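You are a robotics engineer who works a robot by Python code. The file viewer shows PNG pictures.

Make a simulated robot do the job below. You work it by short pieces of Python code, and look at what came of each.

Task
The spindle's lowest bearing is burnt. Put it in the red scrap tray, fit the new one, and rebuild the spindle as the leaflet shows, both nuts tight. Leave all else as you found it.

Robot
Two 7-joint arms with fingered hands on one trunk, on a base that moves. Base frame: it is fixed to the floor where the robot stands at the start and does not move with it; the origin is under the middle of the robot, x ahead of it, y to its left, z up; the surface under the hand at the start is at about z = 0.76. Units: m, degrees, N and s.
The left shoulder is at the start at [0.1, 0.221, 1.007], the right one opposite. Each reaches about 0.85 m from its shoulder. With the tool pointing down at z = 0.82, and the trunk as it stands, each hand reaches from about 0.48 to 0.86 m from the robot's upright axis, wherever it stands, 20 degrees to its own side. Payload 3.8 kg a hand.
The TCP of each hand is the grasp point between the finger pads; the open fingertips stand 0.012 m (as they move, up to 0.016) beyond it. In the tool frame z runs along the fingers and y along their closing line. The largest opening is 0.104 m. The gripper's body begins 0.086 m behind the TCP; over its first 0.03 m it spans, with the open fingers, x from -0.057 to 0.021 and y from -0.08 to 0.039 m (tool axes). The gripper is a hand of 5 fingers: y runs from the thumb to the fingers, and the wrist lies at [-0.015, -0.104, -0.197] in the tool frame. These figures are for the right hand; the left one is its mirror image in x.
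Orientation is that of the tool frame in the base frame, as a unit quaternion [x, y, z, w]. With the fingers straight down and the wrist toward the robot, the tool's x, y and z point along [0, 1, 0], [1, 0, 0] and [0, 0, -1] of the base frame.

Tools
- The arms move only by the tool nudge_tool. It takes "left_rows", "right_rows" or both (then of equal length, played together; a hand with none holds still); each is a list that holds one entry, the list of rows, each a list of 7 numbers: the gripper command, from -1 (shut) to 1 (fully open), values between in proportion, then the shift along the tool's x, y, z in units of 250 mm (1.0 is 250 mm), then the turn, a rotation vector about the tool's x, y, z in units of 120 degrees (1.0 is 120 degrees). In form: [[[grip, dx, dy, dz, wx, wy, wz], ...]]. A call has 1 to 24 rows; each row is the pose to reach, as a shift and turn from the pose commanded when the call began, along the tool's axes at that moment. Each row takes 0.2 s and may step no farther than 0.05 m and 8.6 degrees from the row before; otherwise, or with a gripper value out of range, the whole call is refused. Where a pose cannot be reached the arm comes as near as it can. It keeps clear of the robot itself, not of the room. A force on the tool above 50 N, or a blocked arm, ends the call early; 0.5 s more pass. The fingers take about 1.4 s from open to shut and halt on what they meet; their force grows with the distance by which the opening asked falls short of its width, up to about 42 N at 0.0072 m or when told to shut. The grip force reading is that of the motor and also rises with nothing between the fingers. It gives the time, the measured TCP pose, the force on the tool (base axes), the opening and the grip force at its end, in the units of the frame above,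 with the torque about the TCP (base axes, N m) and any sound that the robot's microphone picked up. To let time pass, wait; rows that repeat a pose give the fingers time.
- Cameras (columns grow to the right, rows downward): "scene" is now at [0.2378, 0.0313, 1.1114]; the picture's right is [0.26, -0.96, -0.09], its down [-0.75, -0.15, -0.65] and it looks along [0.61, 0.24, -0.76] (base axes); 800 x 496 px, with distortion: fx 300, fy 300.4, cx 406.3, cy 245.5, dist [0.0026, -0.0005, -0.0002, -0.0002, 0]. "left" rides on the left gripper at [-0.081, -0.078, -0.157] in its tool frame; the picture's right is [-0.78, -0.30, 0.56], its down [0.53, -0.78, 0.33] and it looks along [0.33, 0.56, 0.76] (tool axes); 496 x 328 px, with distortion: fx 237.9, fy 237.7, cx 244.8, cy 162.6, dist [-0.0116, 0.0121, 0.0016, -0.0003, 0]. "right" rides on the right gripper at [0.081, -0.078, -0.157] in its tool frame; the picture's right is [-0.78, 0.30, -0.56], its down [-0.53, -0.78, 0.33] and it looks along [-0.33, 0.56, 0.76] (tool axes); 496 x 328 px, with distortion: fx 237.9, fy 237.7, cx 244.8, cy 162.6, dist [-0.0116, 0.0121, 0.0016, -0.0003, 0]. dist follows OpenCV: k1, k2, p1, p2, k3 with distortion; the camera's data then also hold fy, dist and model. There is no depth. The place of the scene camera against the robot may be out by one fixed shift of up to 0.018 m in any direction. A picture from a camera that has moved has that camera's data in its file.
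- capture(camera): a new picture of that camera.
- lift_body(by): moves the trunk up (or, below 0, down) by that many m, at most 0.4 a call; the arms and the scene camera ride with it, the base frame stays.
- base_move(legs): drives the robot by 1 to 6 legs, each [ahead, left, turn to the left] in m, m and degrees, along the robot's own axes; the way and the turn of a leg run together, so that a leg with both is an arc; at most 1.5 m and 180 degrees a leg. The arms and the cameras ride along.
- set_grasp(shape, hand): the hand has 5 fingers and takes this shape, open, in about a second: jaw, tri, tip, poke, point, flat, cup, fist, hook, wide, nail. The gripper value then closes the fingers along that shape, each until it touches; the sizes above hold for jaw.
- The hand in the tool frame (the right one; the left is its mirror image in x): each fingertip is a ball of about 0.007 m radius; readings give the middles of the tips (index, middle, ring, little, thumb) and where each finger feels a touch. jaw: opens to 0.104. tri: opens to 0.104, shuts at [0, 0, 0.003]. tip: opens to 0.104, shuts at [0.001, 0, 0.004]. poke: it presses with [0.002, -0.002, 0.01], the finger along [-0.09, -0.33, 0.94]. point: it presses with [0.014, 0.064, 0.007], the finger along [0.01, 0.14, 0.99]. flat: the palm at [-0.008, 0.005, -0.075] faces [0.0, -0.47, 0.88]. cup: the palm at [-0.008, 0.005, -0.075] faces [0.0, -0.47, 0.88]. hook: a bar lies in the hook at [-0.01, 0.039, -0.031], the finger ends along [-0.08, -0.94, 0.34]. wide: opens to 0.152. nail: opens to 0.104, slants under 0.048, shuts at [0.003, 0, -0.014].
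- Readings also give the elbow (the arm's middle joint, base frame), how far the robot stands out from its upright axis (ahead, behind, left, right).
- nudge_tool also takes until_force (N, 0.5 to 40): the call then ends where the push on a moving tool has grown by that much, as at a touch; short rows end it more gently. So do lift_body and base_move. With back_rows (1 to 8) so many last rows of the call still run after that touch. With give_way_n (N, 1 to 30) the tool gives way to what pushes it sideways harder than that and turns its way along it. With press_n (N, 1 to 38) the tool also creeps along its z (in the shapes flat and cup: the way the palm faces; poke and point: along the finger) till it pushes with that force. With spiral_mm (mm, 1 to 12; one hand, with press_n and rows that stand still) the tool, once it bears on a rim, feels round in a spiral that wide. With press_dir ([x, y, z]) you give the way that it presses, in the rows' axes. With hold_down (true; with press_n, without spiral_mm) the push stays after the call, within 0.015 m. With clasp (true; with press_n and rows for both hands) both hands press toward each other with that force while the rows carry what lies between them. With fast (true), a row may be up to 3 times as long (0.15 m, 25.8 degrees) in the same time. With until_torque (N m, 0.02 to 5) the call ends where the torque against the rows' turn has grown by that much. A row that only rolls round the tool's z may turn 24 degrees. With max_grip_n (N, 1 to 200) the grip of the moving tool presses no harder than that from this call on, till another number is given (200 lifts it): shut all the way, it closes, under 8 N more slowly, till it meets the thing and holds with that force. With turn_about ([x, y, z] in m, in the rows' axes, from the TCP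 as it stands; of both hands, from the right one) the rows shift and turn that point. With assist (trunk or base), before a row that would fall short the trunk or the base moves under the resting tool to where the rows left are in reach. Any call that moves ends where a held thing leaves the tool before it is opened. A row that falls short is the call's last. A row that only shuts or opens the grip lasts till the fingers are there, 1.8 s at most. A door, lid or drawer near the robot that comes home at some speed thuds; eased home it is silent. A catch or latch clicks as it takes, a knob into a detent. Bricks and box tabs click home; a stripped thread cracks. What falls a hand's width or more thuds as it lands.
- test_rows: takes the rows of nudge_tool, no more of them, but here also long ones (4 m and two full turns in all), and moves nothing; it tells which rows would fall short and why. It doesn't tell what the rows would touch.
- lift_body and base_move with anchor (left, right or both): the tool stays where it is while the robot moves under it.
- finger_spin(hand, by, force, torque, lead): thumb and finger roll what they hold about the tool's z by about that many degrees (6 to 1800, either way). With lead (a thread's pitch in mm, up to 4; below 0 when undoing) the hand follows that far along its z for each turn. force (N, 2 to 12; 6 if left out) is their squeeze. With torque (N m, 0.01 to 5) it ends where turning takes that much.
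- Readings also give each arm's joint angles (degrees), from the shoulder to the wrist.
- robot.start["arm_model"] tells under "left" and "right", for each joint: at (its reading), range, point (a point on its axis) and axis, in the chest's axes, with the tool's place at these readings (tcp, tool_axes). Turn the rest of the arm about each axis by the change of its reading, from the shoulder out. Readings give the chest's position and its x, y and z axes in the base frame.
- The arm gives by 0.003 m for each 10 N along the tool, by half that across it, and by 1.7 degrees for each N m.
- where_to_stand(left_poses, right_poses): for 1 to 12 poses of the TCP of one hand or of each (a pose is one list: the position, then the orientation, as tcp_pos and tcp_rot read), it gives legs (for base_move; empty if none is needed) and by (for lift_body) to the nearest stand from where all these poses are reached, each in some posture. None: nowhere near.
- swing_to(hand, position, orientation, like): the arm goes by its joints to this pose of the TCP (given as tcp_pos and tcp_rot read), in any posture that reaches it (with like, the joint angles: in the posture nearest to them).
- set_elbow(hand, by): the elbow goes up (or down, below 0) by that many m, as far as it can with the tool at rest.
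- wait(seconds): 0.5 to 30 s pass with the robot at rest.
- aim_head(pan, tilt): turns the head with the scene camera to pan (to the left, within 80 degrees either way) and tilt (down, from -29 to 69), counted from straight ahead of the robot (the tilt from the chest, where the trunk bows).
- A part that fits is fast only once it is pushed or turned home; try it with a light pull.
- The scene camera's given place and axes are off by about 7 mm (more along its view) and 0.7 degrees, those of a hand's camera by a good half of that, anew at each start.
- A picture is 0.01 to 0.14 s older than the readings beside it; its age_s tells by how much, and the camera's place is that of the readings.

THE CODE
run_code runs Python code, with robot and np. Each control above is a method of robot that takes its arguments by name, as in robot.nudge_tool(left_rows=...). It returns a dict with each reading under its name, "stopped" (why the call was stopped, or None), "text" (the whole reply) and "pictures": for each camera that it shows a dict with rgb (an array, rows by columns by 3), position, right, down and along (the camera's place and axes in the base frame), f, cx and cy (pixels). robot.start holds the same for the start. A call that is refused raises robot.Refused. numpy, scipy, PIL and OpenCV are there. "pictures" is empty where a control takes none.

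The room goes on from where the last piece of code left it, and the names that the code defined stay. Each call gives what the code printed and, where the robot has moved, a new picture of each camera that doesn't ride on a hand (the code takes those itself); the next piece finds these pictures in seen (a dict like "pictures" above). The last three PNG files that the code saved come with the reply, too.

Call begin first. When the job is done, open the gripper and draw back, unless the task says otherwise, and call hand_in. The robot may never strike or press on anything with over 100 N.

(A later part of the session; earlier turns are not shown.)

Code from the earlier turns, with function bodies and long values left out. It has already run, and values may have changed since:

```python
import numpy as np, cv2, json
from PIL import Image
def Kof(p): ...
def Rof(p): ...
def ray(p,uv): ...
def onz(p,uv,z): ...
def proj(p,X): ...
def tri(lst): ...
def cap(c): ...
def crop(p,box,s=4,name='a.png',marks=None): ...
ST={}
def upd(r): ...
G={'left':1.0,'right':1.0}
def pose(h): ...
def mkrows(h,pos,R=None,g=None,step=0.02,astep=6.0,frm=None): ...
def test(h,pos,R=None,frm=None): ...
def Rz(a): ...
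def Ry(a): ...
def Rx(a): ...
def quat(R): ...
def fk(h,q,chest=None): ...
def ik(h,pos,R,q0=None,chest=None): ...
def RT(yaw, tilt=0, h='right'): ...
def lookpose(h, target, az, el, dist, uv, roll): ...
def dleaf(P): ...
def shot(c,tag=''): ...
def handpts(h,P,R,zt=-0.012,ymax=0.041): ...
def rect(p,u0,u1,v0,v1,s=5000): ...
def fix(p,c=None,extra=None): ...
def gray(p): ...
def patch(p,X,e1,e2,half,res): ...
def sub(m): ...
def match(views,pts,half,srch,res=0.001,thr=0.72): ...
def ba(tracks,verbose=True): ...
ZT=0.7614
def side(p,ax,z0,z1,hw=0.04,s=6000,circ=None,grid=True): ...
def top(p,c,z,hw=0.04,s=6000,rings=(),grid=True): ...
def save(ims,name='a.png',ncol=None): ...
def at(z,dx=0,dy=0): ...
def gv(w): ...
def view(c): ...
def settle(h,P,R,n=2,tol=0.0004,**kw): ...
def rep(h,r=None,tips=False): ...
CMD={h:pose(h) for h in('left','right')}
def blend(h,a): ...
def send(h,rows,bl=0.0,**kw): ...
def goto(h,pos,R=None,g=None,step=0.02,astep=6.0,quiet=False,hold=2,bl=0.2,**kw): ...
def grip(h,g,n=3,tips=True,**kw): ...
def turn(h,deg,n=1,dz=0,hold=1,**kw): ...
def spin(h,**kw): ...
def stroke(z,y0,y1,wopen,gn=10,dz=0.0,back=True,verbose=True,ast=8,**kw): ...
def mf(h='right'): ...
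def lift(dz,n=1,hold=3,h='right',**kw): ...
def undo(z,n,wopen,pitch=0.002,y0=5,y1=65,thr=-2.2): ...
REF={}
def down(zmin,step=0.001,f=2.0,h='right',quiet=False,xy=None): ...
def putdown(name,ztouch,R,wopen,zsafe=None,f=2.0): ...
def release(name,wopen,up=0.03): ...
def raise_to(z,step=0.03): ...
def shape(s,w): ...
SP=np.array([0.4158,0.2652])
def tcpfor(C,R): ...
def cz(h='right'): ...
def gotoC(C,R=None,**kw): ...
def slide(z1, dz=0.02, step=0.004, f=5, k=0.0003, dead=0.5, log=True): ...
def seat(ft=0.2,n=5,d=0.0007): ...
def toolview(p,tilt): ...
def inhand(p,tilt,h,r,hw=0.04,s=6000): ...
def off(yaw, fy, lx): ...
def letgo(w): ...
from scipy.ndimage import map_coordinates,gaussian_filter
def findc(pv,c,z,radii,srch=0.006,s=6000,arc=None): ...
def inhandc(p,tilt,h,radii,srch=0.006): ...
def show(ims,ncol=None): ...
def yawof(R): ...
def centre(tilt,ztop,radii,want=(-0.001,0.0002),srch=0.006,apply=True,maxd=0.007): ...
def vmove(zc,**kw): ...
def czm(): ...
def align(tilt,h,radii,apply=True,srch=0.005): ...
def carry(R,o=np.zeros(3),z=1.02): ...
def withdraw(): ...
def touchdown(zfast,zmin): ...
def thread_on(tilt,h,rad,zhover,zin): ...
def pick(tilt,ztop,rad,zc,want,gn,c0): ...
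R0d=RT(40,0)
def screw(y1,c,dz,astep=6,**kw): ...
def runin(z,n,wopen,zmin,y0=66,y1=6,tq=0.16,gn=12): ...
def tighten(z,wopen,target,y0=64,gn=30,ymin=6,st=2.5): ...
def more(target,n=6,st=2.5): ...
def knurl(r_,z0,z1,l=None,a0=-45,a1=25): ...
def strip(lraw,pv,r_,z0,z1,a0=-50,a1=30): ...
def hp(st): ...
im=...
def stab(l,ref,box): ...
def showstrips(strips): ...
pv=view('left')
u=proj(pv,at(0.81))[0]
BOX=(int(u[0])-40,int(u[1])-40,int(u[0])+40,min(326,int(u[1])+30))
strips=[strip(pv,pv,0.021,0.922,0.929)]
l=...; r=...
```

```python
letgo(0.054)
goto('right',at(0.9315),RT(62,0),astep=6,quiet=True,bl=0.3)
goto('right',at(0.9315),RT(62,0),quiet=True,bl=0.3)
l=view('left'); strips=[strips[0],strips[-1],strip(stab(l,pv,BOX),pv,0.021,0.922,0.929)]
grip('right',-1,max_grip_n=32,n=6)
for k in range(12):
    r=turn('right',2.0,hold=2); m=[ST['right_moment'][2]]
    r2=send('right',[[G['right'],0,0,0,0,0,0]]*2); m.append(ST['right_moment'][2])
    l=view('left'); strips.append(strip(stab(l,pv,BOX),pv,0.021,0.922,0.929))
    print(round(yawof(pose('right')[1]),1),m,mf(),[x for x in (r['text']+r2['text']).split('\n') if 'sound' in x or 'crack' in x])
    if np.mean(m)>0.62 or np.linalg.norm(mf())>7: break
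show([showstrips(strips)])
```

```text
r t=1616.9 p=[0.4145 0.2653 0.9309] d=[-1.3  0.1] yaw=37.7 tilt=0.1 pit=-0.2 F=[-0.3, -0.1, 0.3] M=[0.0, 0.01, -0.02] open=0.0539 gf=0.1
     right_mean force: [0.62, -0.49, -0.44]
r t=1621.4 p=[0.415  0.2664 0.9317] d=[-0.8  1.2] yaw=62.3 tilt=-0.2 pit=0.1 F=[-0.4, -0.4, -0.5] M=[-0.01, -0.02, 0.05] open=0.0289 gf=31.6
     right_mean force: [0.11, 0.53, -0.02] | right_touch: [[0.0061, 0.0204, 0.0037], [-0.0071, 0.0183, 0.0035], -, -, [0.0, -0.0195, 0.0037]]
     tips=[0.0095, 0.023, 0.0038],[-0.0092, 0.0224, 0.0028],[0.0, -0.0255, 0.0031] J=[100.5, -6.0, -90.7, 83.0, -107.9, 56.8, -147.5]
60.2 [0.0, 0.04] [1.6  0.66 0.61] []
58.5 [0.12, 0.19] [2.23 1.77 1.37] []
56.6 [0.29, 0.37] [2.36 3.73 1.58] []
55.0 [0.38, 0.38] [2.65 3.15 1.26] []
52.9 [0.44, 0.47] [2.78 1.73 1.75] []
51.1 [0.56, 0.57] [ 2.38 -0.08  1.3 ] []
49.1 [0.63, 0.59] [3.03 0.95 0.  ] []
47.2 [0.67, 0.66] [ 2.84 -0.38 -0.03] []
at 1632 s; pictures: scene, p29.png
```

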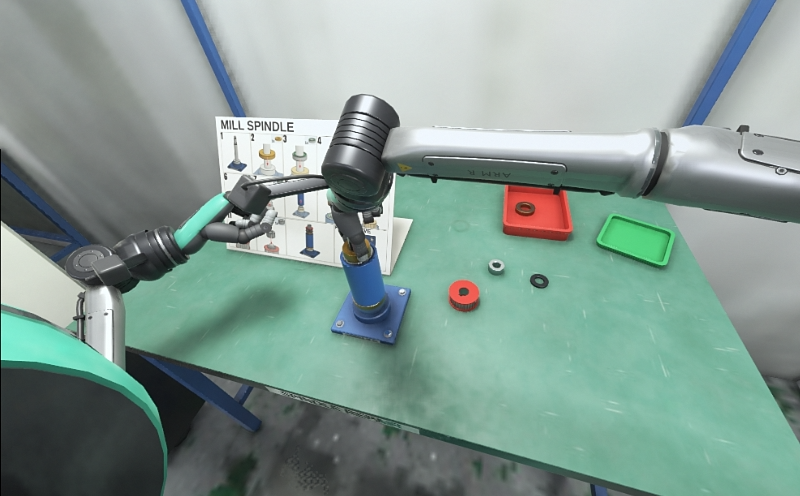

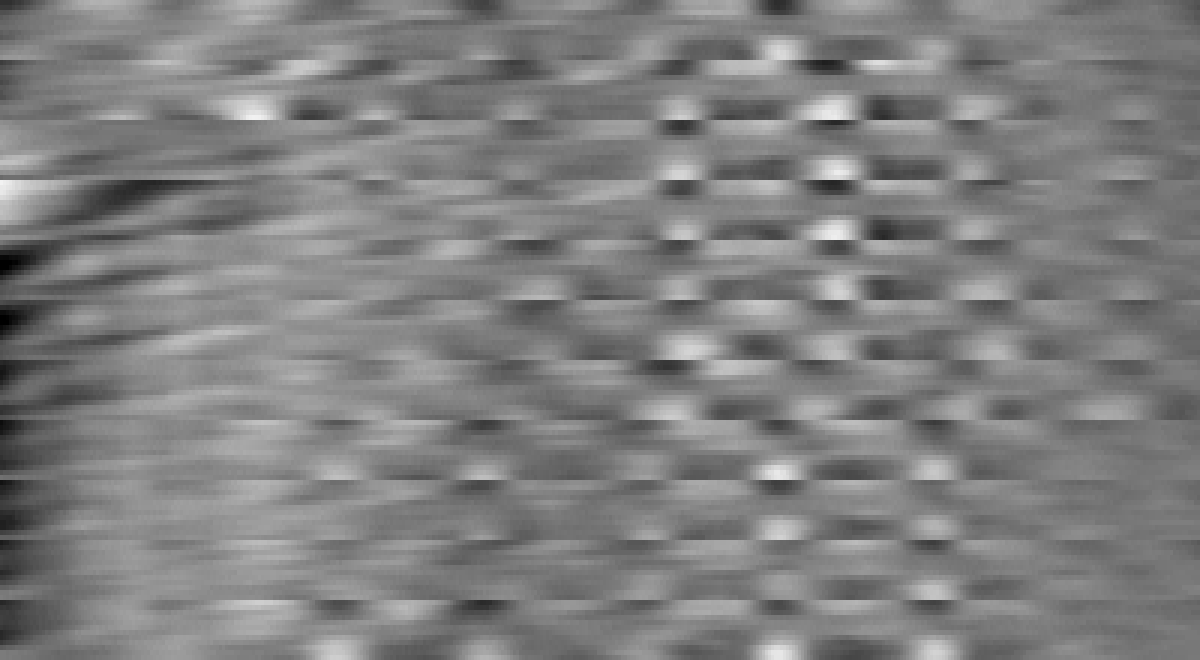

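```python
turn('right',-6,n=2); letgo(0.056); blend('right',0.7)
gotoC(at(0.955),step=0.005,until_force=4,quiet=True)
gotoC(at(1.02),step=0.015,quiet=True)
RP=RT(10,0); C=np.array([0.505,0.115])
gotoC([*C,1.0],RP,step=0.025,quiet=True,g=gv(0.072))
gotoC([*C,0.84],RP,step=0.02,quiet=True)
gotoC([*C,0.803],RP,step=0.008)
cr,imr=inhandc(REF['pulley'],0,0.0105,(0.0275,0.0105)); print('ref',cr*1000)
c,im=centre(0,ZT+0.024,(0.0275,0.0105),apply=False)
show([imr,im])
```

```text
r t=1634.6 p=[0.4154 0.2653 0.9336] d=[-0.4  0.1] yaw=52.2 tilt=-0.1 pit=0.0 F=[-0.4, -0.6, -0.3] M=[-0.01, -0.02, 0.0] open=0.0564 gf=0.0
     right_mean force: [0.78, -0.39, 0.01]
r t=1643.8 p=[0.5038 0.1161 0.8057] d=[  88.  -149.1] yaw=9.8 tilt=-0.0 pit=0.2 F=[-0.4, 1.1, -0.6] M=[0.0, 0.02, -0.02] open=0.0712 gf=0.1
     right_mean force: [0.01, 0.05, -0.4]
ref [-1.35  1.8 ]
  part at [-1.2   1.35] h -0.0171
at 1644 s; pictures: scene, p30.png
```

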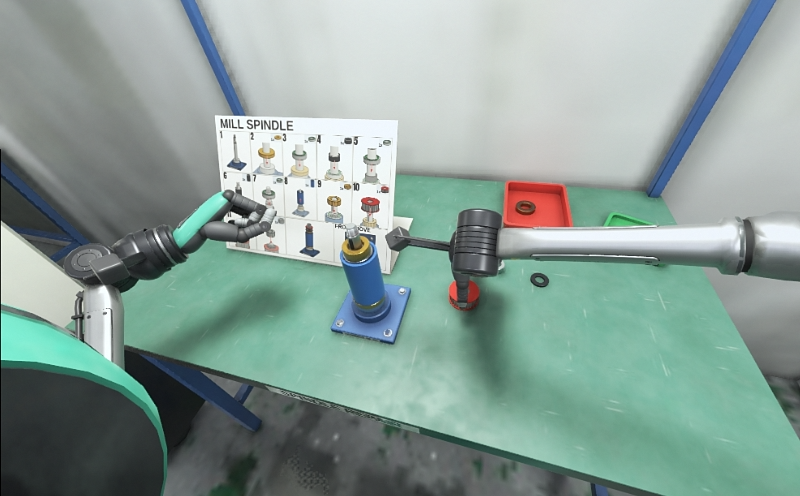

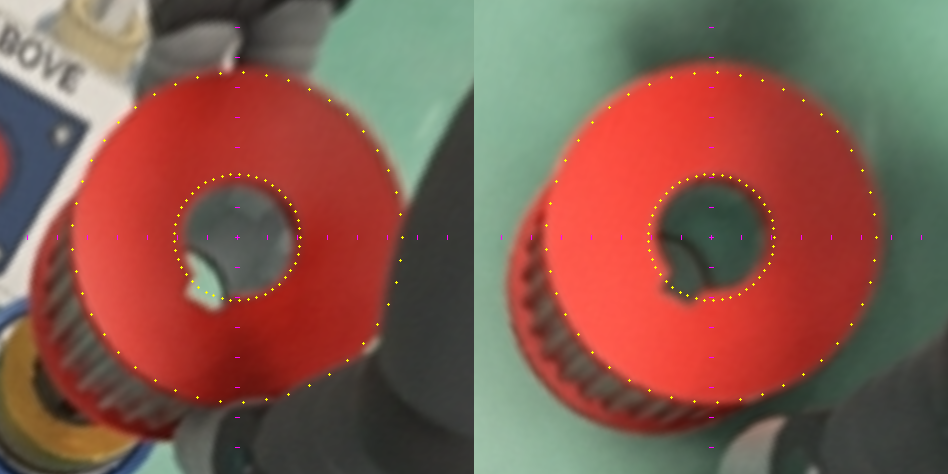

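```python
RADP=(0.028,0.0093)
c,ims=pick(0,ZT+0.025,RADP,0.7742,(-0.001,0.001),14,c)
cr,imr=inhandc(REF['pulley'],0,0.012,RADP); print('ref',cr*1000)
raise_to(1.03,0.025)
gotoC(at(1.03)-off(40,*c),R0d,step=0.02)
vmove(0.989,step=0.008)
l=view('left'); s=view('scene'); rr=view('right')
c,im=inhandc(rr,0,0.012,RADP); print(c*1000)
show([imr,im,side(l,SP,0.93,1.01,0.04,6000),side(s,SP,0.93,1.01,0.04,6000)])
```

```text
r t=1646.1 p=[0.5038 0.1156 0.7771] d=[  88.  -149.6] yaw=9.8 tilt=-0.0 pit=0.2 F=[0.7, -0.3, 0.7] M=[-0.02, -0.01, 0.01] open=0.0712 gf=0.1
     right_mean force: [0.11, -0.19, -0.04]
  part at [-0.75  1.8 ] h 0.0125
r t=1648.9 p=[0.505  0.1175 0.7755] d=[  89.2 -147.7] yaw=9.8 tilt=0.1 pit=0.1 F=[0.6, 0.4, 1.2] M=[0.0, -0.03, 0.02] open=0.0473 gf=14.0
     right_mean force: [0.3, 0.2, 0.11] | right_touch: [[0.0069, 0.0266, 0.0036], [-0.0079, 0.0256, 0.0049], -, -, [0.0007, -0.0287, 0.0031]]
     tips=[0.0089, 0.0296, 0.0039],[-0.0087, 0.0301, 0.0034],[-0.0007, -0.0341, 0.0032] J=[97.3, 4.0, -112.8, 88.6, -132.6, 63.2, -86.6]
r t=1650.8 p=[0.5044 0.1167 0.807 ] d=[  88.6 -148.5] yaw=9.8 tilt=-0.0 pit=0.2 F=[-0.6, -0.9, -1.7] M=[0.02, 0.02, 0.04] open=0.0473 gf=14.5
     right_mean force: [-0.16, 0.01, -1.38] | right_touch: [[0.0075, 0.0251, 0.0028], [-0.0087, 0.026, 0.0036], -, -, [-0.0003, -0.0292, 0.0023]]
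in hand [-1.35  0.3 ]
ref [-2.4  2.1]
r t=1655.7 p=[0.4184 0.2665 1.0338] d=[2.6 1.3] yaw=39.9 tilt=0.1 pit=-0.0 F=[1.1, 0.0, -1.0] M=[0.01, -0.01, -0.03] open=0.0464 gf=13.9
     right_mean force: [-0.19, 0.35, -1.24] | right_touch: [[0.0072, 0.0251, 0.0043], [-0.0083, 0.0248, 0.0041], -, -, [0.0007, -0.0287, 0.0029]]
r t=1657.3 p=[0.4177 0.2661 0.9919] d=[1.9 0.9] yaw=39.9 tilt=0.1 pit=-0.0 F=[-0.1, -0.2, -2.2] M=[0.02, 0.02, 0.01] open=0.0464 gf=13.6
     right_mean force: [0.58, 0.02, -1.44] | right_touch: [[0.0065, 0.0245, 0.0038], [-0.0081, 0.0247, 0.0037], -, -, [0.0015, -0.0287, 0.003]]
[-2.25  0.45]
at 1657 s; pictures: scene, p31.png
```

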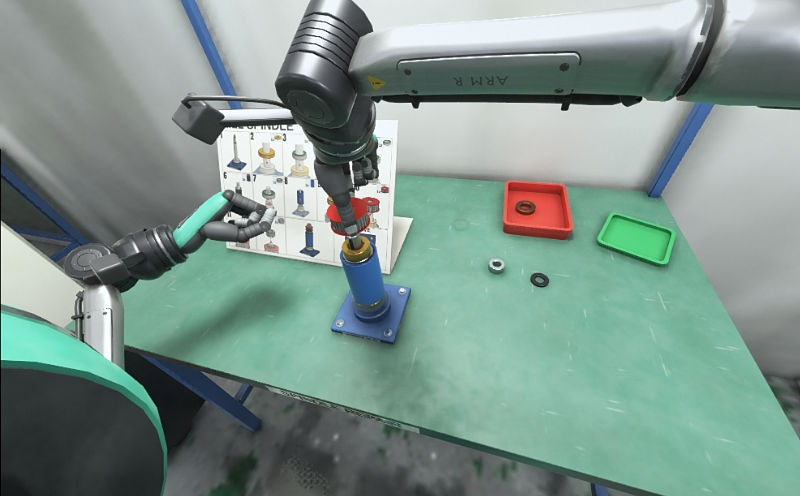

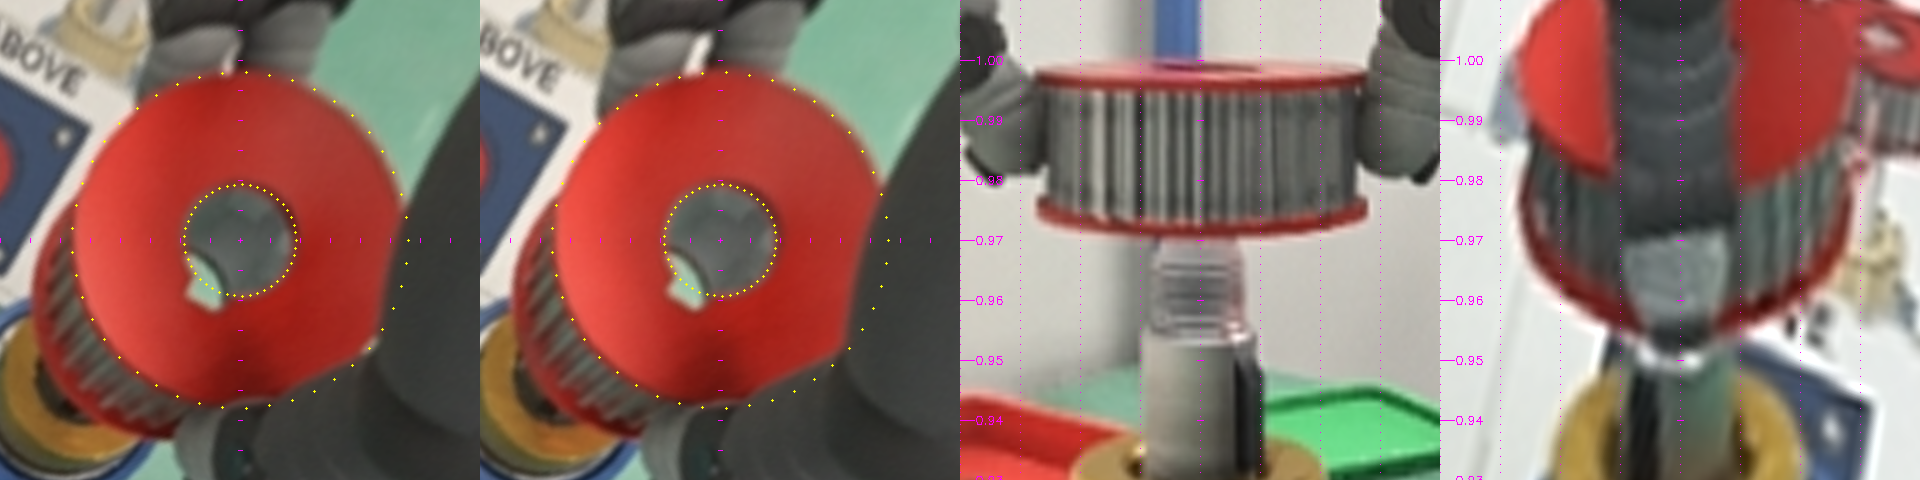

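```python
goto('right',CMD['right'][0]+[-0.0001,0.0010,-0.001],step=0.001,until_force=3,bl=0)
r=slide(0.976,dz=0.008,step=0.0012,f=3.5)
if r is None: r=slide(0.956,dz=0.005,step=0.001,f=3.5)
l=view('left'); rr=view('right')
show([side(l,SP,0.91,0.99,0.04,6000),inhand(rr,0,0.012,0.028)])
```

```text
r t=1658.3 p=[0.4158 0.268  0.9925] d=[0.  2.8] yaw=39.9 tilt=0.1 pit=-0.0 F=[-0.1, 0.4, -1.7] M=[0.03, 0.03, 0.0] open=0.0464 gf=14.0
     right_mean force: [0.14, -0.12, -1.25] | right_touch: [[0.0067, 0.0248, 0.0039], [-0.0081, 0.025, 0.0043], -, -, [0.001, -0.0288, 0.0036]]
  z 0.9834 cmd d [1.5 1.8] meas [-0.1 -0.2 -0.8] F [ 0.05 -0.32 -1.04] [-0.01, 0.03, 0.0] 0.0464
  z 0.976 cmd d [1.5 1.8] meas [-0.9  0.8  0.2] F [-0.59  0.03 -1.34] [0.0, 0.02, 0.01] 0.0464
  z 0.971 cmd d [1.5 1.8] meas [-0.8 -0.3  1.2] F [-0.33 -0.01 -0.89] [0.01, -0.01, -0.03] 0.0464
  z 0.966 cmd d [1.5 1.8] meas [-0.9  0.8  0.2] F [-1.88  1.57 -0.32] [0.01, 0.04, -0.02] 0.047
  z 0.961 cmd d [0.9 2.3] meas [-1.2  0.6 -0.9] F [-1.27  0.78 -0.49] [0.02, 0.05, 0.02] 0.0461
  z 0.956 cmd d [0.5 2.5] meas [-0.4  0.4  0. ] F [-0.85 -0.48 -1.3 ] [0.0, -0.05, 0.04] 0.0457
at 1672 s; pictures: scene, p32.png
```

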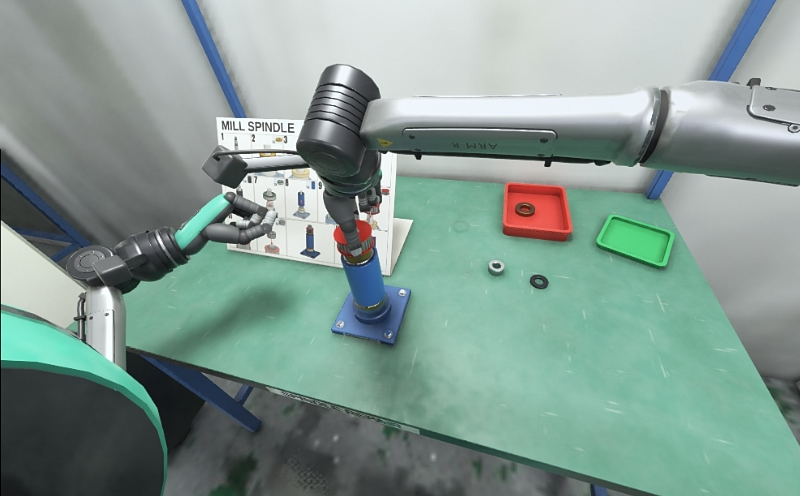

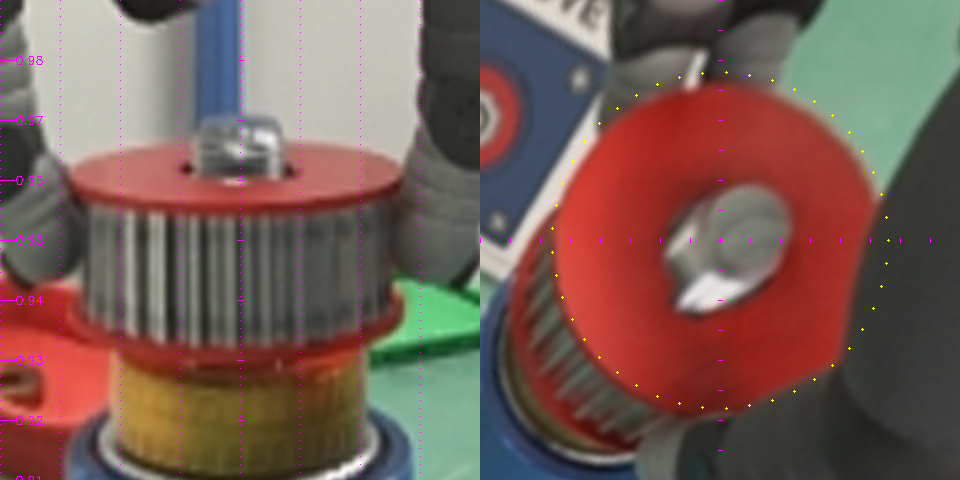

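```python
r=down(0.944,0.0008,3); r=grip('right',G['right'],n=4); seat(0.5,3)
letgo(0.072)
gotoC(at(0.98),step=0.005,until_force=4,quiet=True)
l=view('left')
gotoC(at(1.02),step=0.015,quiet=True)
RP=RT(10,0); C=np.array([0.6003,-0.0095])
gotoC([*C,1.0],RP,step=0.025,quiet=True)
shape('nail',0.044)
gotoC([*C,0.82],RP,step=0.02,quiet=True)
goto('right',[*C,0.772],RP,step=0.008)
RADW=(0.0167,0.0088)
cr,imr=inhandc(REF['washer'],0,0.0135,RADW); print('ref',cr*1000)
c,im=centre(0,ZT+0.005,RADW,apply=False)
show([side(l,SP,0.91,0.99,0.04,6000,circ=[(0.028,0.957)]),imr,im])
```

```text
r t=1674.2 p=[0.4164 0.2673 0.9492] d=[0.6 2.1] yaw=39.9 tilt=0.2 pit=-0.1 F=[-0.1, -0.6, -0.6] M=[0.02, -0.04, -0.01] open=0.0461 gf=14.2 STOP=stopped in row 11 (right hand): the force on the tool changed by as much as was asked; the commanded pose now lies on the row's line, as far along as the tool got
     right_touch: [[0.007, 0.0249, 0.0042], [-0.0086, 0.0251, 0.0047], -, -, [0.0006, -0.0286, 0.0019]] | stopped in row 11 (right hand): the force on the tool changed by as much as was asked; the commanded pose now lies on the row's line, as far along as the tool got
r t=1675.1 p=[0.4164 0.2673 0.9492] d=[0.6 2.1] yaw=39.9 tilt=0.2 pit=-0.1 F=[-0.9, 0.5, -0.6] M=[-0.02, 0.02, 0.0] open=0.0461 gf=14.4
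     right_mean force: [0.11, 0.35, -1.14] | right_touch: [[0.0068, 0.0254, 0.0034], [-0.0091, 0.0244, 0.004], -, -, [-0.0001, -0.0292, 0.0036]]
     tips=[0.0092, 0.0296, 0.0041],[-0.0094, 0.03, 0.0044],[-0.0004, -0.0345, 0.0033] J=[107.0, -10.2, -93.2, 83.8, -113.9, 65.8, -118.4]
  seat 0.9489 [-0.22  0.3   0.06] [0.01, -0.01, 0.0]
  seat 0.9487 [0.69 0.35 1.76] [0.03, -0.04, 0.01]
r t=1679.1 p=[0.4155 0.2691 0.9484] d=[-0.3  3.9] yaw=39.9 tilt=0.2 pit=-0.1 F=[-0.3, -0.1, -0.5] M=[0.01, -0.04, 0.03] open=0.0721 gf=0.1
     right_mean force: [0.07, 0.08, 0.31]
r t=1692.9 p=[ 0.5993 -0.0088  0.7725] d=[ 183.5 -274. ] yaw=10.2 tilt=0.1 pit=-0.1 F=[-0.3, 0.2, -0.7] M=[0.01, -0.04, 0.01] open=0.0426 gf=0.0
     right_mean force: [0.34, 0.17, -0.21]
ref [-0.45  2.25]
  part at [-1.8   2.55] h -0.0024
at 1693 s; pictures: scene, p33.png
```

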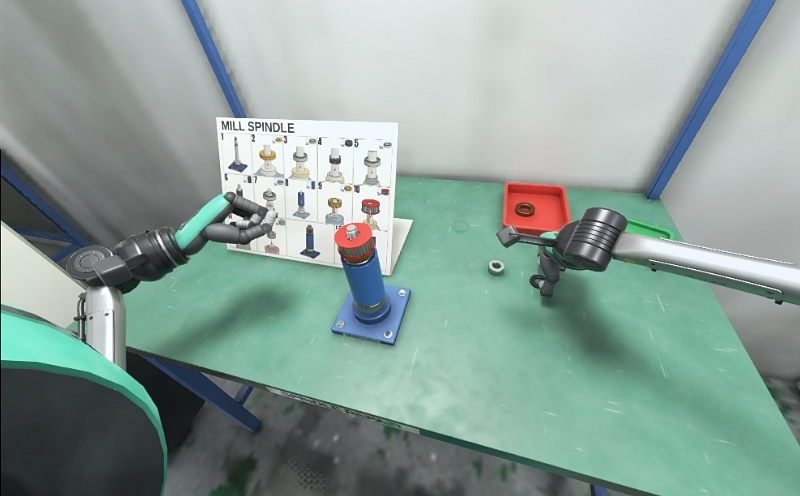

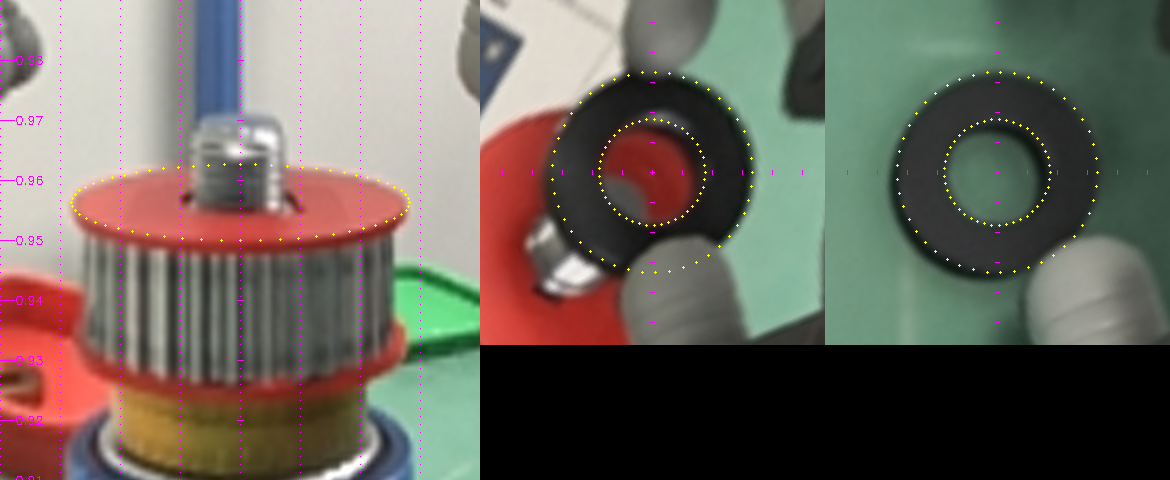

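```python
want=np.array([-0.0005,0.002])
P=CMD['right'][0]+0.7*off(10,*(c-want)); P[2]=0.7585
goto('right',P,step=0.003,until_force=3,bl=0,g=gv(0.040))
c,im=centre(0,ZT+0.005,RADW,apply=False); e=c-want
if np.linalg.norm(e)>0.0009: goto('right',CMD['right'][0]+0.7*off(10,*e),bl=0,quiet=True)
r=send('right',[[G['right'],0,0,0,0,0,0]]*12,press_n=3); rep('right',r,True)
r=send('right',[[-1,0,0,0,0,0,0]]*6,press_n=3,max_grip_n=5); rep('right',r,True)
r=lift(0.016,n=4); rep('right',r,True)
rr=view('right'); c,im2=inhandc(rr,0,0.0135,RADW); print(c*1000)
show([imr,im,im2])
```

```text
r t=1694.5 p=[ 0.6018 -0.0096  0.7591] d=[ 186.  -274.8] yaw=10.2 tilt=0.1 pit=-0.1 F=[0.3, 0.3, 0.7] M=[-0.01, -0.01, 0.0] open=0.0391 gf=0.1
     right_mean force: [0.17, -0.14, -0.04]
  part at [-2.25  2.85] h 0.0111
r t=1697.8 p=[ 0.5983 -0.0083  0.7545] d=[ 182.5 -273.5] yaw=10.1 tilt=0.3 pit=0.2 F=[0.0, -0.4, 3.4] M=[0.02, -0.07, -0.02] open=0.0403 gf=0.0
     right_mean force: [0.31, 0.0, 2.0] | right_touch: [[0.0049, 0.0237, -0.0053], -, -, -, -]
     tips=[0.0014, 0.0269, -0.0134],[-0.0093, -0.0035, -0.0471],[0.0011, -0.028, -0.0146] J=[88.0, 21.6, -104.5, 81.6, -135.7, 51.9, -108.5]
r t=1699.6 p=[ 0.598  -0.0085  0.7543] d=[ 182.2 -273.7] yaw=10.2 tilt=0.2 pit=0.1 F=[-0.3, -0.9, 3.2] M=[0.01, -0.04, 0.0] open=0.0286 gf=5.3
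     right_mean force: [0.12, -0.75, 3.14] | right_touch: [[0.0009, 0.0154, -0.0093], -, -, -, [0.0031, -0.0176, -0.0093]]
     tips=[0.0023, 0.0212, -0.0143],[-0.0092, -0.0024, -0.0545],[0.0021, -0.022, -0.0148] J=[88.0, 21.6, -104.5, 81.5, -135.5, 51.9, -108.6]
r t=1701.1 p=[ 0.5984 -0.0088  0.7675] d=[ 182.6 -274. ] yaw=10.1 tilt=0.1 pit=0.1 F=[0.4, 0.3, -0.9] M=[-0.01, 0.03, 0.01] open=0.0277 gf=5.4
     right_mean force: [-0.29, -0.1, -0.32] | right_touch: [[0.0003, 0.0159, -0.0094], -, -, -, [0.003, -0.0162, -0.0087]]
     tips=[0.0024, 0.0214, -0.0129],[-0.009, -0.0028, -0.0569],[0.0021, -0.022, -0.0148] J=[89.4, 22.3, -103.9, 83.0, -134.1, 53.2, -109.3]
[-0.15  1.35]
at 1701 s; pictures: scene, p34.png
```

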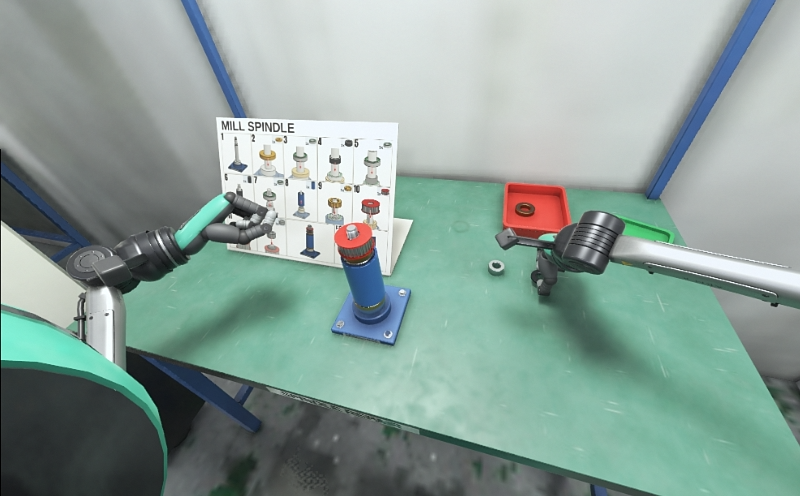

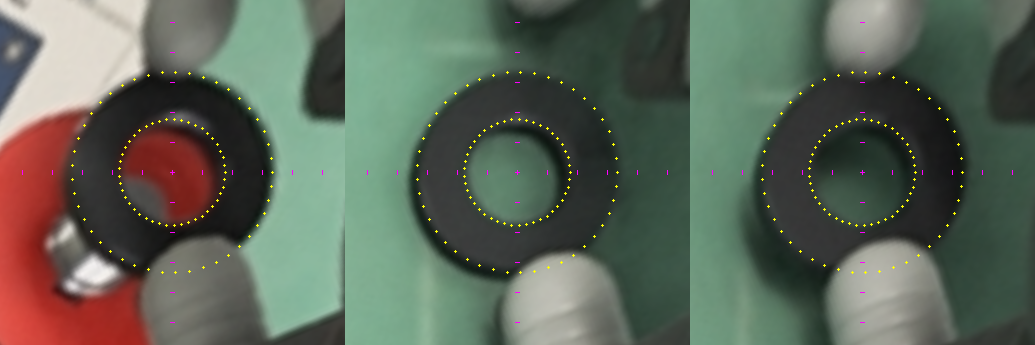

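```python
raise_to(1.01,0.02)
goto('right',at(1.01)-off(40,*c),R0d,step=0.02)
P=CMD['right'][0].copy(); P[2]=0.9705
goto('right',P,step=0.006)
e,ims=align(0,0.0145,RADW,apply=False)
l=view('left'); s=view('scene')
show(ims+[side(l,SP,0.94,1.0,0.03,7000),side(s,SP,0.94,1.0,0.03,7000)])
```

```text
r t=1708.0 p=[0.4185 0.2669 1.0071] d=[2.7 1.7] yaw=39.7 tilt=-0.2 pit=-0.3 F=[0.1, 0.2, 0.2] M=[0.0, 0.05, -0.03] open=0.028 gf=4.3
     right_mean force: [-0.27, 0.34, -0.01] | right_touch: [[-0.0005, 0.0156, -0.009], -, -, -, [0.0042, -0.018, -0.0079]]
r t=1710.1 p=[0.4185 0.2655 0.9654] d=[2.7 0.3] yaw=39.7 tilt=-0.2 pit=-0.3 F=[-0.1, 0.4, -0.4] M=[-0.04, 0.0, 0.01] open=0.028 gf=5.0
     right_mean force: [-0.16, -0.18, -0.6] | right_touch: [[-0.0001, 0.0159, -0.0098], -, -, -, [0.0044, -0.018, -0.008]]
  part [-0.15  1.2 ] shaft [-2.85  3.  ] err [-2.7  1.8]
at 1710 s; pictures: scene, p35.png
```

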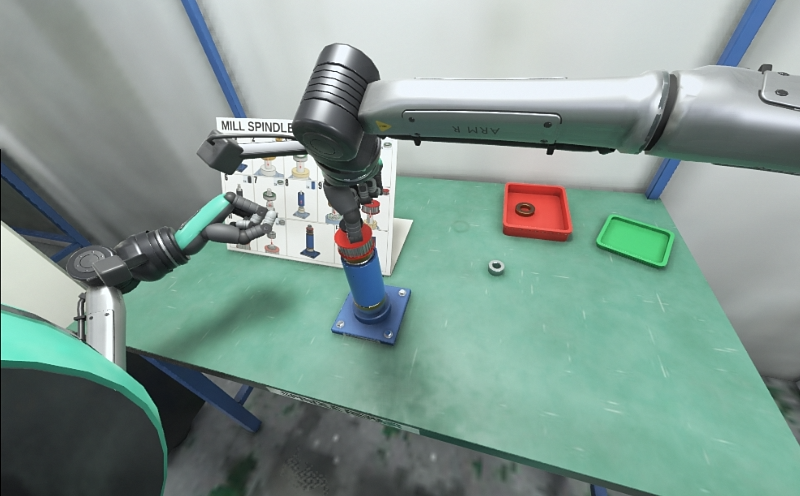

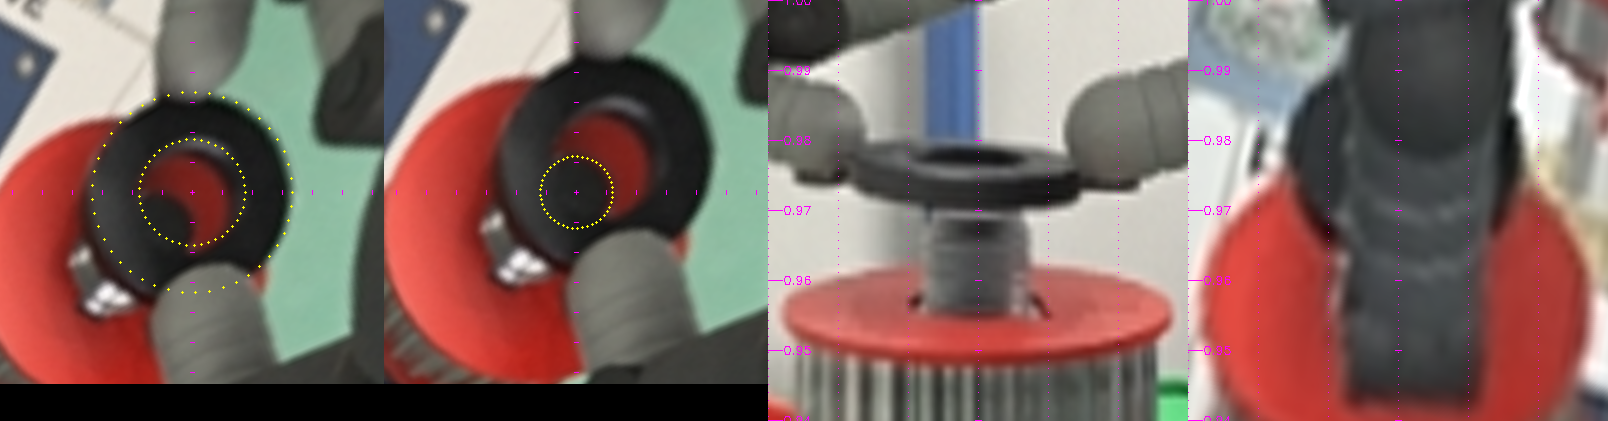

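```python
goto('right',CMD['right'][0]+[0,0,0.002],bl=0,quiet=True,hold=1)
goto('right',CMD['right'][0]+[-0.0019,-0.0004,0],step=0.001,bl=0)
P=CMD['right'][0].copy(); P[2]=pose('right')[0][2]; CMD['right']=(P,CMD['right'][1])
e,ims=align(0,0.0145,RADW,apply=False)
l=view('left'); s=view('scene')
show(ims+[side(l,SP,0.94,1.0,0.03,7000),side(s,SP,0.94,1.0,0.03,7000)])
```

```text
r t=1711.5 p=[0.4171 0.2645 0.9694] d=[ 1.3 -0.7] yaw=39.7 tilt=-0.2 pit=-0.3 F=[0.4, -0.3, -0.4] M=[0.04, 0.02, -0.02] open=0.028 gf=5.1
     right_mean force: [0.35, 0.09, -0.35] | right_touch: [[0.0004, 0.0166, -0.0093], -, -, -, [0.0045, -0.018, -0.0076]]
  part [-1.05  1.8 ] shaft [-4.05 -1.5 ] err [-3.  -3.3]
at 1712 s; pictures: scene, p36.png
```

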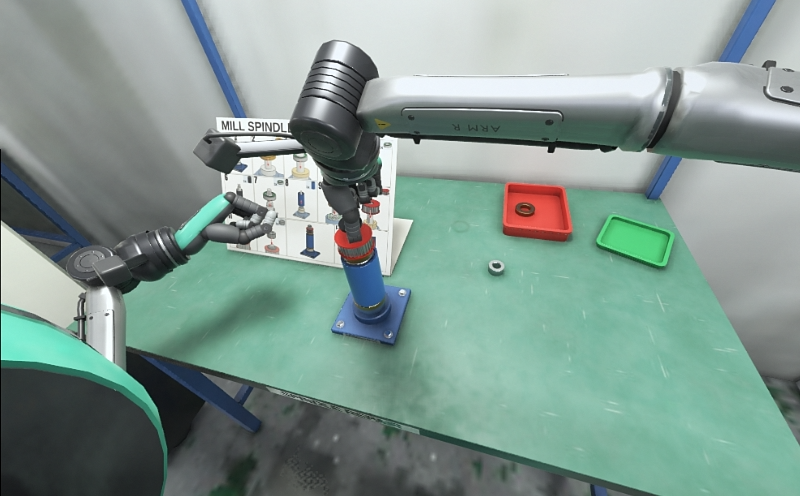

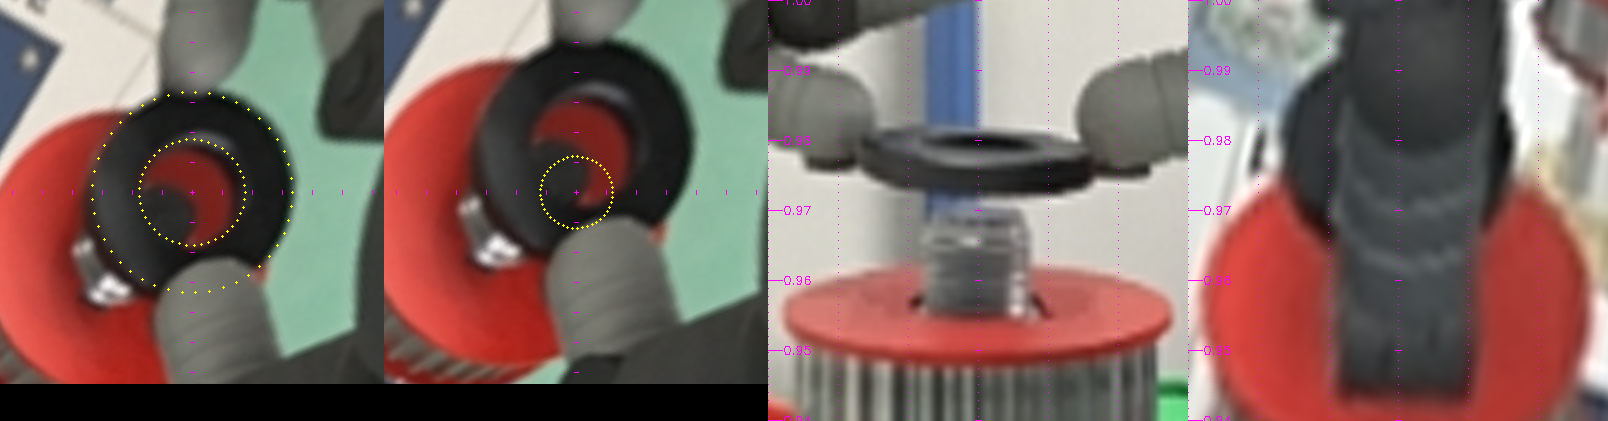

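```python
r=slide(0.958,dz=0.004,step=0.001,f=2.5)
l0=view('left')
if r is None:
    r=down(0.946,0.0008,2.5); r=grip('right',G['right'],n=4)
l=view('left')
show([side(l0,SP,0.94,1.0,0.03,7000),side(l,SP,0.94,1.0,0.03,7000)])
```

```text
z 0.9654 cmd d [-0.3 -0.7] meas [ 0.8 -0.1 -0.2] F [-0.15  0.13  0.03] [-0.03, 0.01, 0.04] 0.0278
  z 0.9614 cmd d [-0.3 -0.7] meas [ 0.4 -0.2 -0.2] F [ 0.33  0.35 -0.41] [0.03, -0.01, 0.03] 0.0278
  z 0.958 cmd d [-0.3 -0.7] meas [ 1.1  0.6 -1.3] F [ 0.    0.33 -0.07] [-0.02, 0.01, 0.0] 0.0277
r t=1719.1 p=[0.4175 0.2655 0.9506] d=[1.7 0.3] yaw=39.7 tilt=-0.2 pit=-0.3 F=[-0.3, 0.1, 1.6] M=[0.0, 0.02, -0.02] open=0.0272 gf=5.0 STOP=stopped in row 11 (right hand): the force on the tool changed by as much as was asked; the commanded pose now lies on the row's line, as far along as the tool got
     right_touch: [[0.0, 0.016, -0.0081], -, -, -, [0.0015, -0.0171, -0.0082]] | stopped in row 11 (right hand): the force on the tool changed by as much as was asked; the commanded pose now lies on the row's line, as far along as the tool got
r t=1720.0 p=[0.4175 0.2656 0.9506] d=[1.7 0.4] yaw=39.7 tilt=-0.2 pit=-0.3 F=[-0.7, 0.6, 0.9] M=[-0.03, 0.02, 0.01] open=0.0266 gf=5.2
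     right_mean force: [-0.08, -0.01, 1.2] | right_touch: [[0.0003, 0.0156, -0.0088], -, -, -, [0.0035, -0.0164, -0.008]]
     tips=[0.0033, 0.0194, -0.0127],[-0.009, -0.0028, -0.0569],[0.0024, -0.023, -0.0155] J=[106.8, -10.0, -92.7, 83.7, -113.9, 66.7, -118.9]
at 1720 s; pictures: scene, p37.png
```

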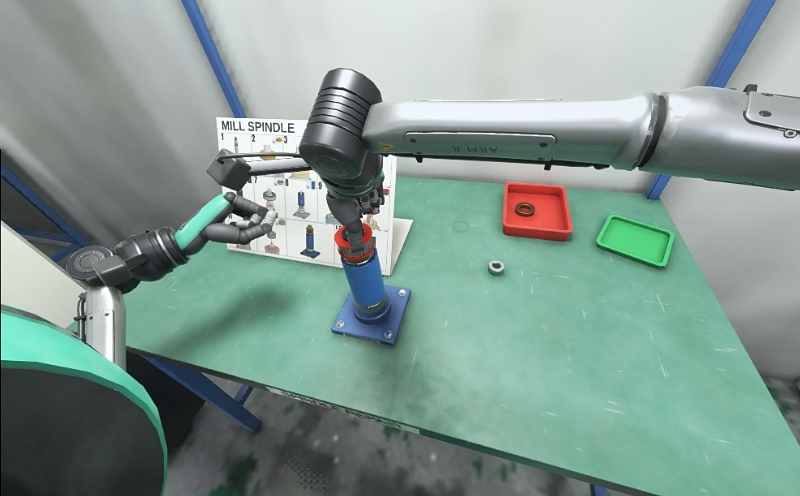

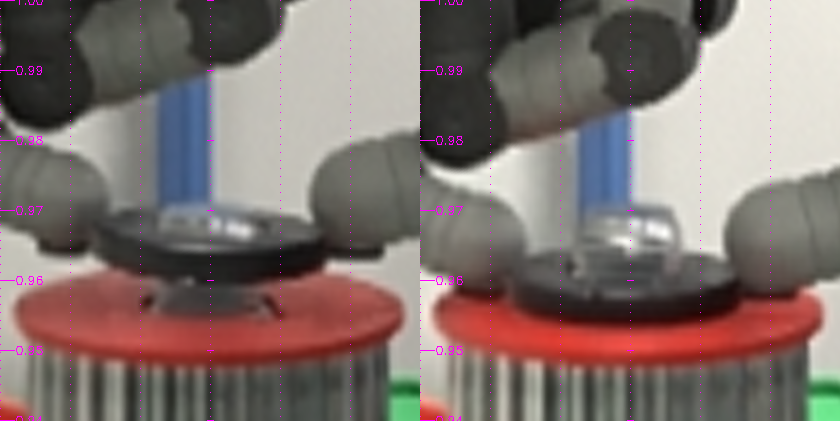

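```python
letgo(0.042)
goto('right',CMD['right'][0]+[0,0,0.035],step=0.005,until_force=4)
l=view('left')
gotoC(at(1.02),step=0.015,quiet=True)
RP=RT(10,0); C=np.array([0.6001,0.0755])
gotoC([*C,0.99],RP,step=0.025,quiet=True)
shape('tri',0.048)
gotoC([*C,0.83],RP,step=0.02,quiet=True)
gotoC([*C,0.795],RP,step=0.008)
RADN=(0.0157,0.008)
c,im=centre(0,ZT+0.016,RADN,apply=False)
show([side(l,SP,0.91,0.99,0.04,6000),im])
```

```text
r t=1721.9 p=[0.4177 0.2656 0.9501] d=[1.9 0.4] yaw=39.7 tilt=-0.2 pit=-0.3 F=[0.6, 0.3, 0.5] M=[0.01, -0.01, 0.0] open=0.0421 gf=0.1
     right_mean force: [0.0, -0.07, 0.38]
r t=1723.9 p=[0.416  0.2652 0.9866] d=[0.2 0. ] yaw=39.7 tilt=-0.2 pit=-0.3 F=[0.0, -0.3, -0.2] M=[-0.01, 0.0, 0.01] open=0.0421 gf=0.1
     right_mean force: [0.16, -0.12, 0.17]
r t=1735.3 p=[0.5998 0.0754 0.7979] d=[ 184.  -189.8] yaw=10.0 tilt=0.1 pit=-0.1 F=[-0.2, -0.5, -1.0] M=[0.0, -0.01, 0.02] open=0.0485 gf=0.0
     right_mean force: [0.39, 0.04, 0.03]
  part at [-1.2  2.4] h -0.0172
at 1735 s; pictures: scene, p38.png
```

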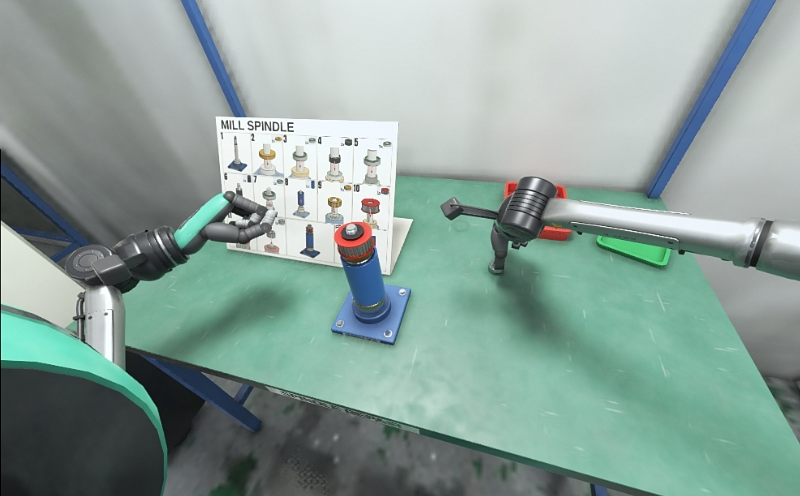

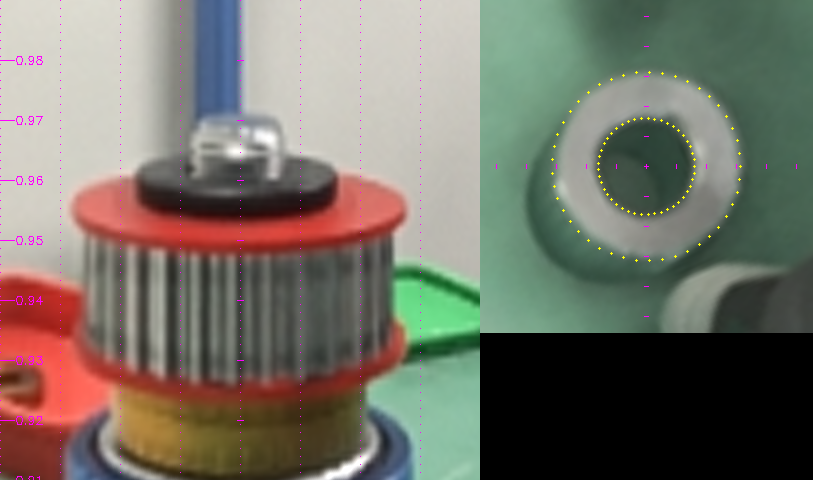

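```python
pv=view('right'); pl=view('left')
show([pv['rgb'],pl['rgb']])
print(ST['right_opening'], pose('right'))
```

```text
0.0485 (array([0.5998, 0.0754, 0.7979]), array([[-0.1733,  0.9849, -0.0015],
       [ 0.9849,  0.1733,  0.0013],
       [ 0.0015, -0.0013, -1.    ]]))
at 1735 s; pictures: p39.png
```

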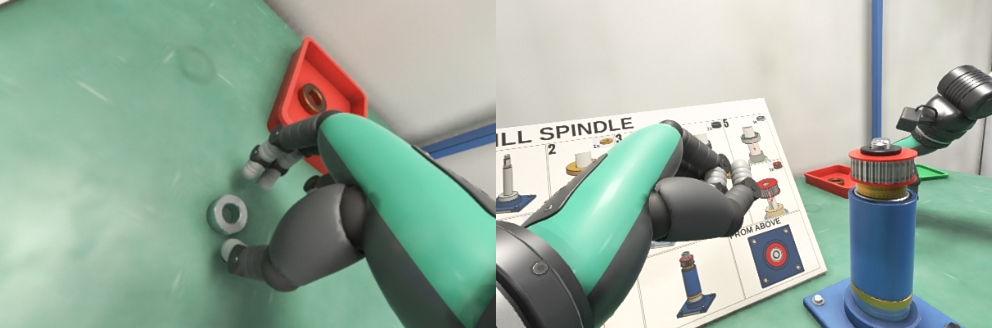

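```python
res=pick(0,ZT+0.016,RADN,0.7715,(-0.0005,0.0005),12,c)
if res:
    c,ims=res; show(ims)
print(res and c, ST['right_opening'], mf())
```

```text
r t=1737.1 p=[0.6006 0.0757 0.7755] d=[ 184.8 -189.5] yaw=10.0 tilt=0.1 pit=-0.1 F=[0.2, 0.2, 0.2] M=[-0.01, 0.02, -0.02] open=0.0485 gf=0.1
     right_mean force: [0.12, 0.0, -0.45]
  part at [-1.5   2.25] h 0.0056
r t=1740.1 p=[0.5995 0.0775 0.7761] d=[ 183.7 -187.7] yaw=9.8 tilt=0.1 pit=-0.1 F=[-0.6, -0.3, 0.6] M=[0.0, 0.02, -0.03] open=0.0239 gf=11.9
     right_mean force: [-0.01, -0.03, 0.18] | right_touch: [[0.0057, 0.0139, 0.0039], [-0.0057, 0.0149, 0.0041], -, -, [-0.0001, -0.0147, 0.0033]]
     tips=[0.0078, 0.0173, 0.0033],[-0.0092, 0.0187, 0.0044],[-0.0002, -0.0202, 0.0034] J=[92.4, 6.6, -107.2, 71.5, -128.9, 54.5, -105.6]
r t=1742.0 p=[0.5985 0.0772 0.8053] d=[ 182.7 -188. ] yaw=10.0 tilt=0.1 pit=-0.1 F=[-0.7, -0.2, -1.2] M=[0.0, 0.05, -0.02] open=0.0229 gf=12.1
     right_mean force: [-0.25, 0.06, -0.42] | right_touch: [[0.0068, 0.0131, 0.0036], [-0.0072, 0.0137, 0.0038], -, -, [0.001, -0.0147, 0.0037]]
in hand [-1.5   1.65]
[-0.0015  0.0016] 0.0229 [-0.25  0.06 -0.42]
at 1742 s; pictures: scene, p40.png
```

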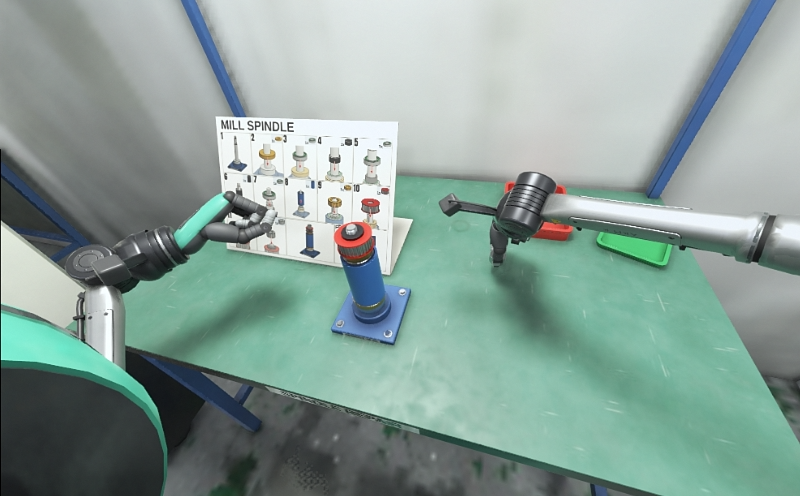

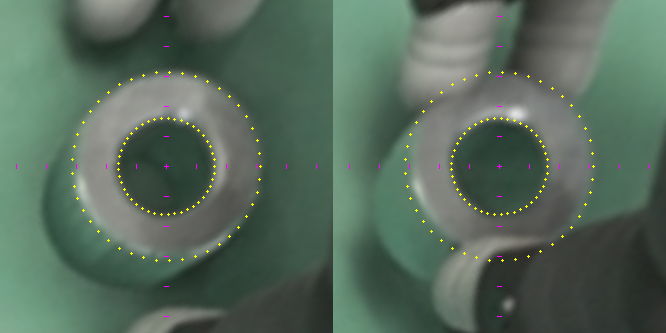

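```python
raise_to(1.02)
gotoC(at(1.02)-off(66,*c),RT(66,0))
gotoC(at(0.992)-off(66,*c),RT(66,0),step=0.008)
rep('right',ST if False else send('right',[[G['right'],0,0,0,0,0,0]]*2))
rr=view('right'); pl=view('left'); ps=view('scene')
cc,im=inhandc(rr,0,0.0059,RADN); print(cc*1000)
show([side(pl,SP,0.945,1.01,0.035,7000,circ=[(0.008,0.9718),(0.0157,0.982)]),side(ps,SP,0.945,1.01,0.035,7000),im])
```

```text
r t=1747.5 p=[0.4162 0.2651 1.0225] d=[ 0.4 -0.1] yaw=65.9 tilt=-0.1 pit=0.2 F=[0.0, -0.2, -1.6] M=[0.05, -0.01, 0.03] open=0.0224 gf=12.4
     right_mean force: [0.01, 0.4, -0.74] | right_touch: [[0.0069, 0.0128, 0.0043], [-0.0057, 0.0155, 0.0041], -, -, [0.0, -0.0156, 0.003]]
r t=1748.8 p=[0.4164 0.2662 0.9961] d=[0.6 1. ] yaw=65.8 tilt=0.0 pit=0.1 F=[0.6, -0.3, -0.1] M=[0.03, -0.01, 0.0] open=0.0224 gf=12.1
     right_mean force: [-0.08, 0.01, -0.97] | right_touch: [[0.0061, 0.0126, 0.0039], [-0.0056, 0.0149, 0.0038], -, -, [0.0002, -0.0158, 0.0034]]
r t=1749.3 p=[0.4166 0.2662 0.9963] d=[0.8 1. ] yaw=65.8 tilt=-0.1 pit=0.1 F=[-0.5, -0.4, -1.1] M=[-0.02, 0.0, 0.01] open=0.0224 gf=11.9
     right_mean force: [-0.21, -0.03, -0.52] | right_touch: [[0.0058, 0.013, 0.0044], [-0.0067, 0.0145, 0.0039], -, -, [-0.0005, -0.0154, 0.0027]]
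[-1.05  1.05]
at 1749 s; pictures: scene, p41.png
```

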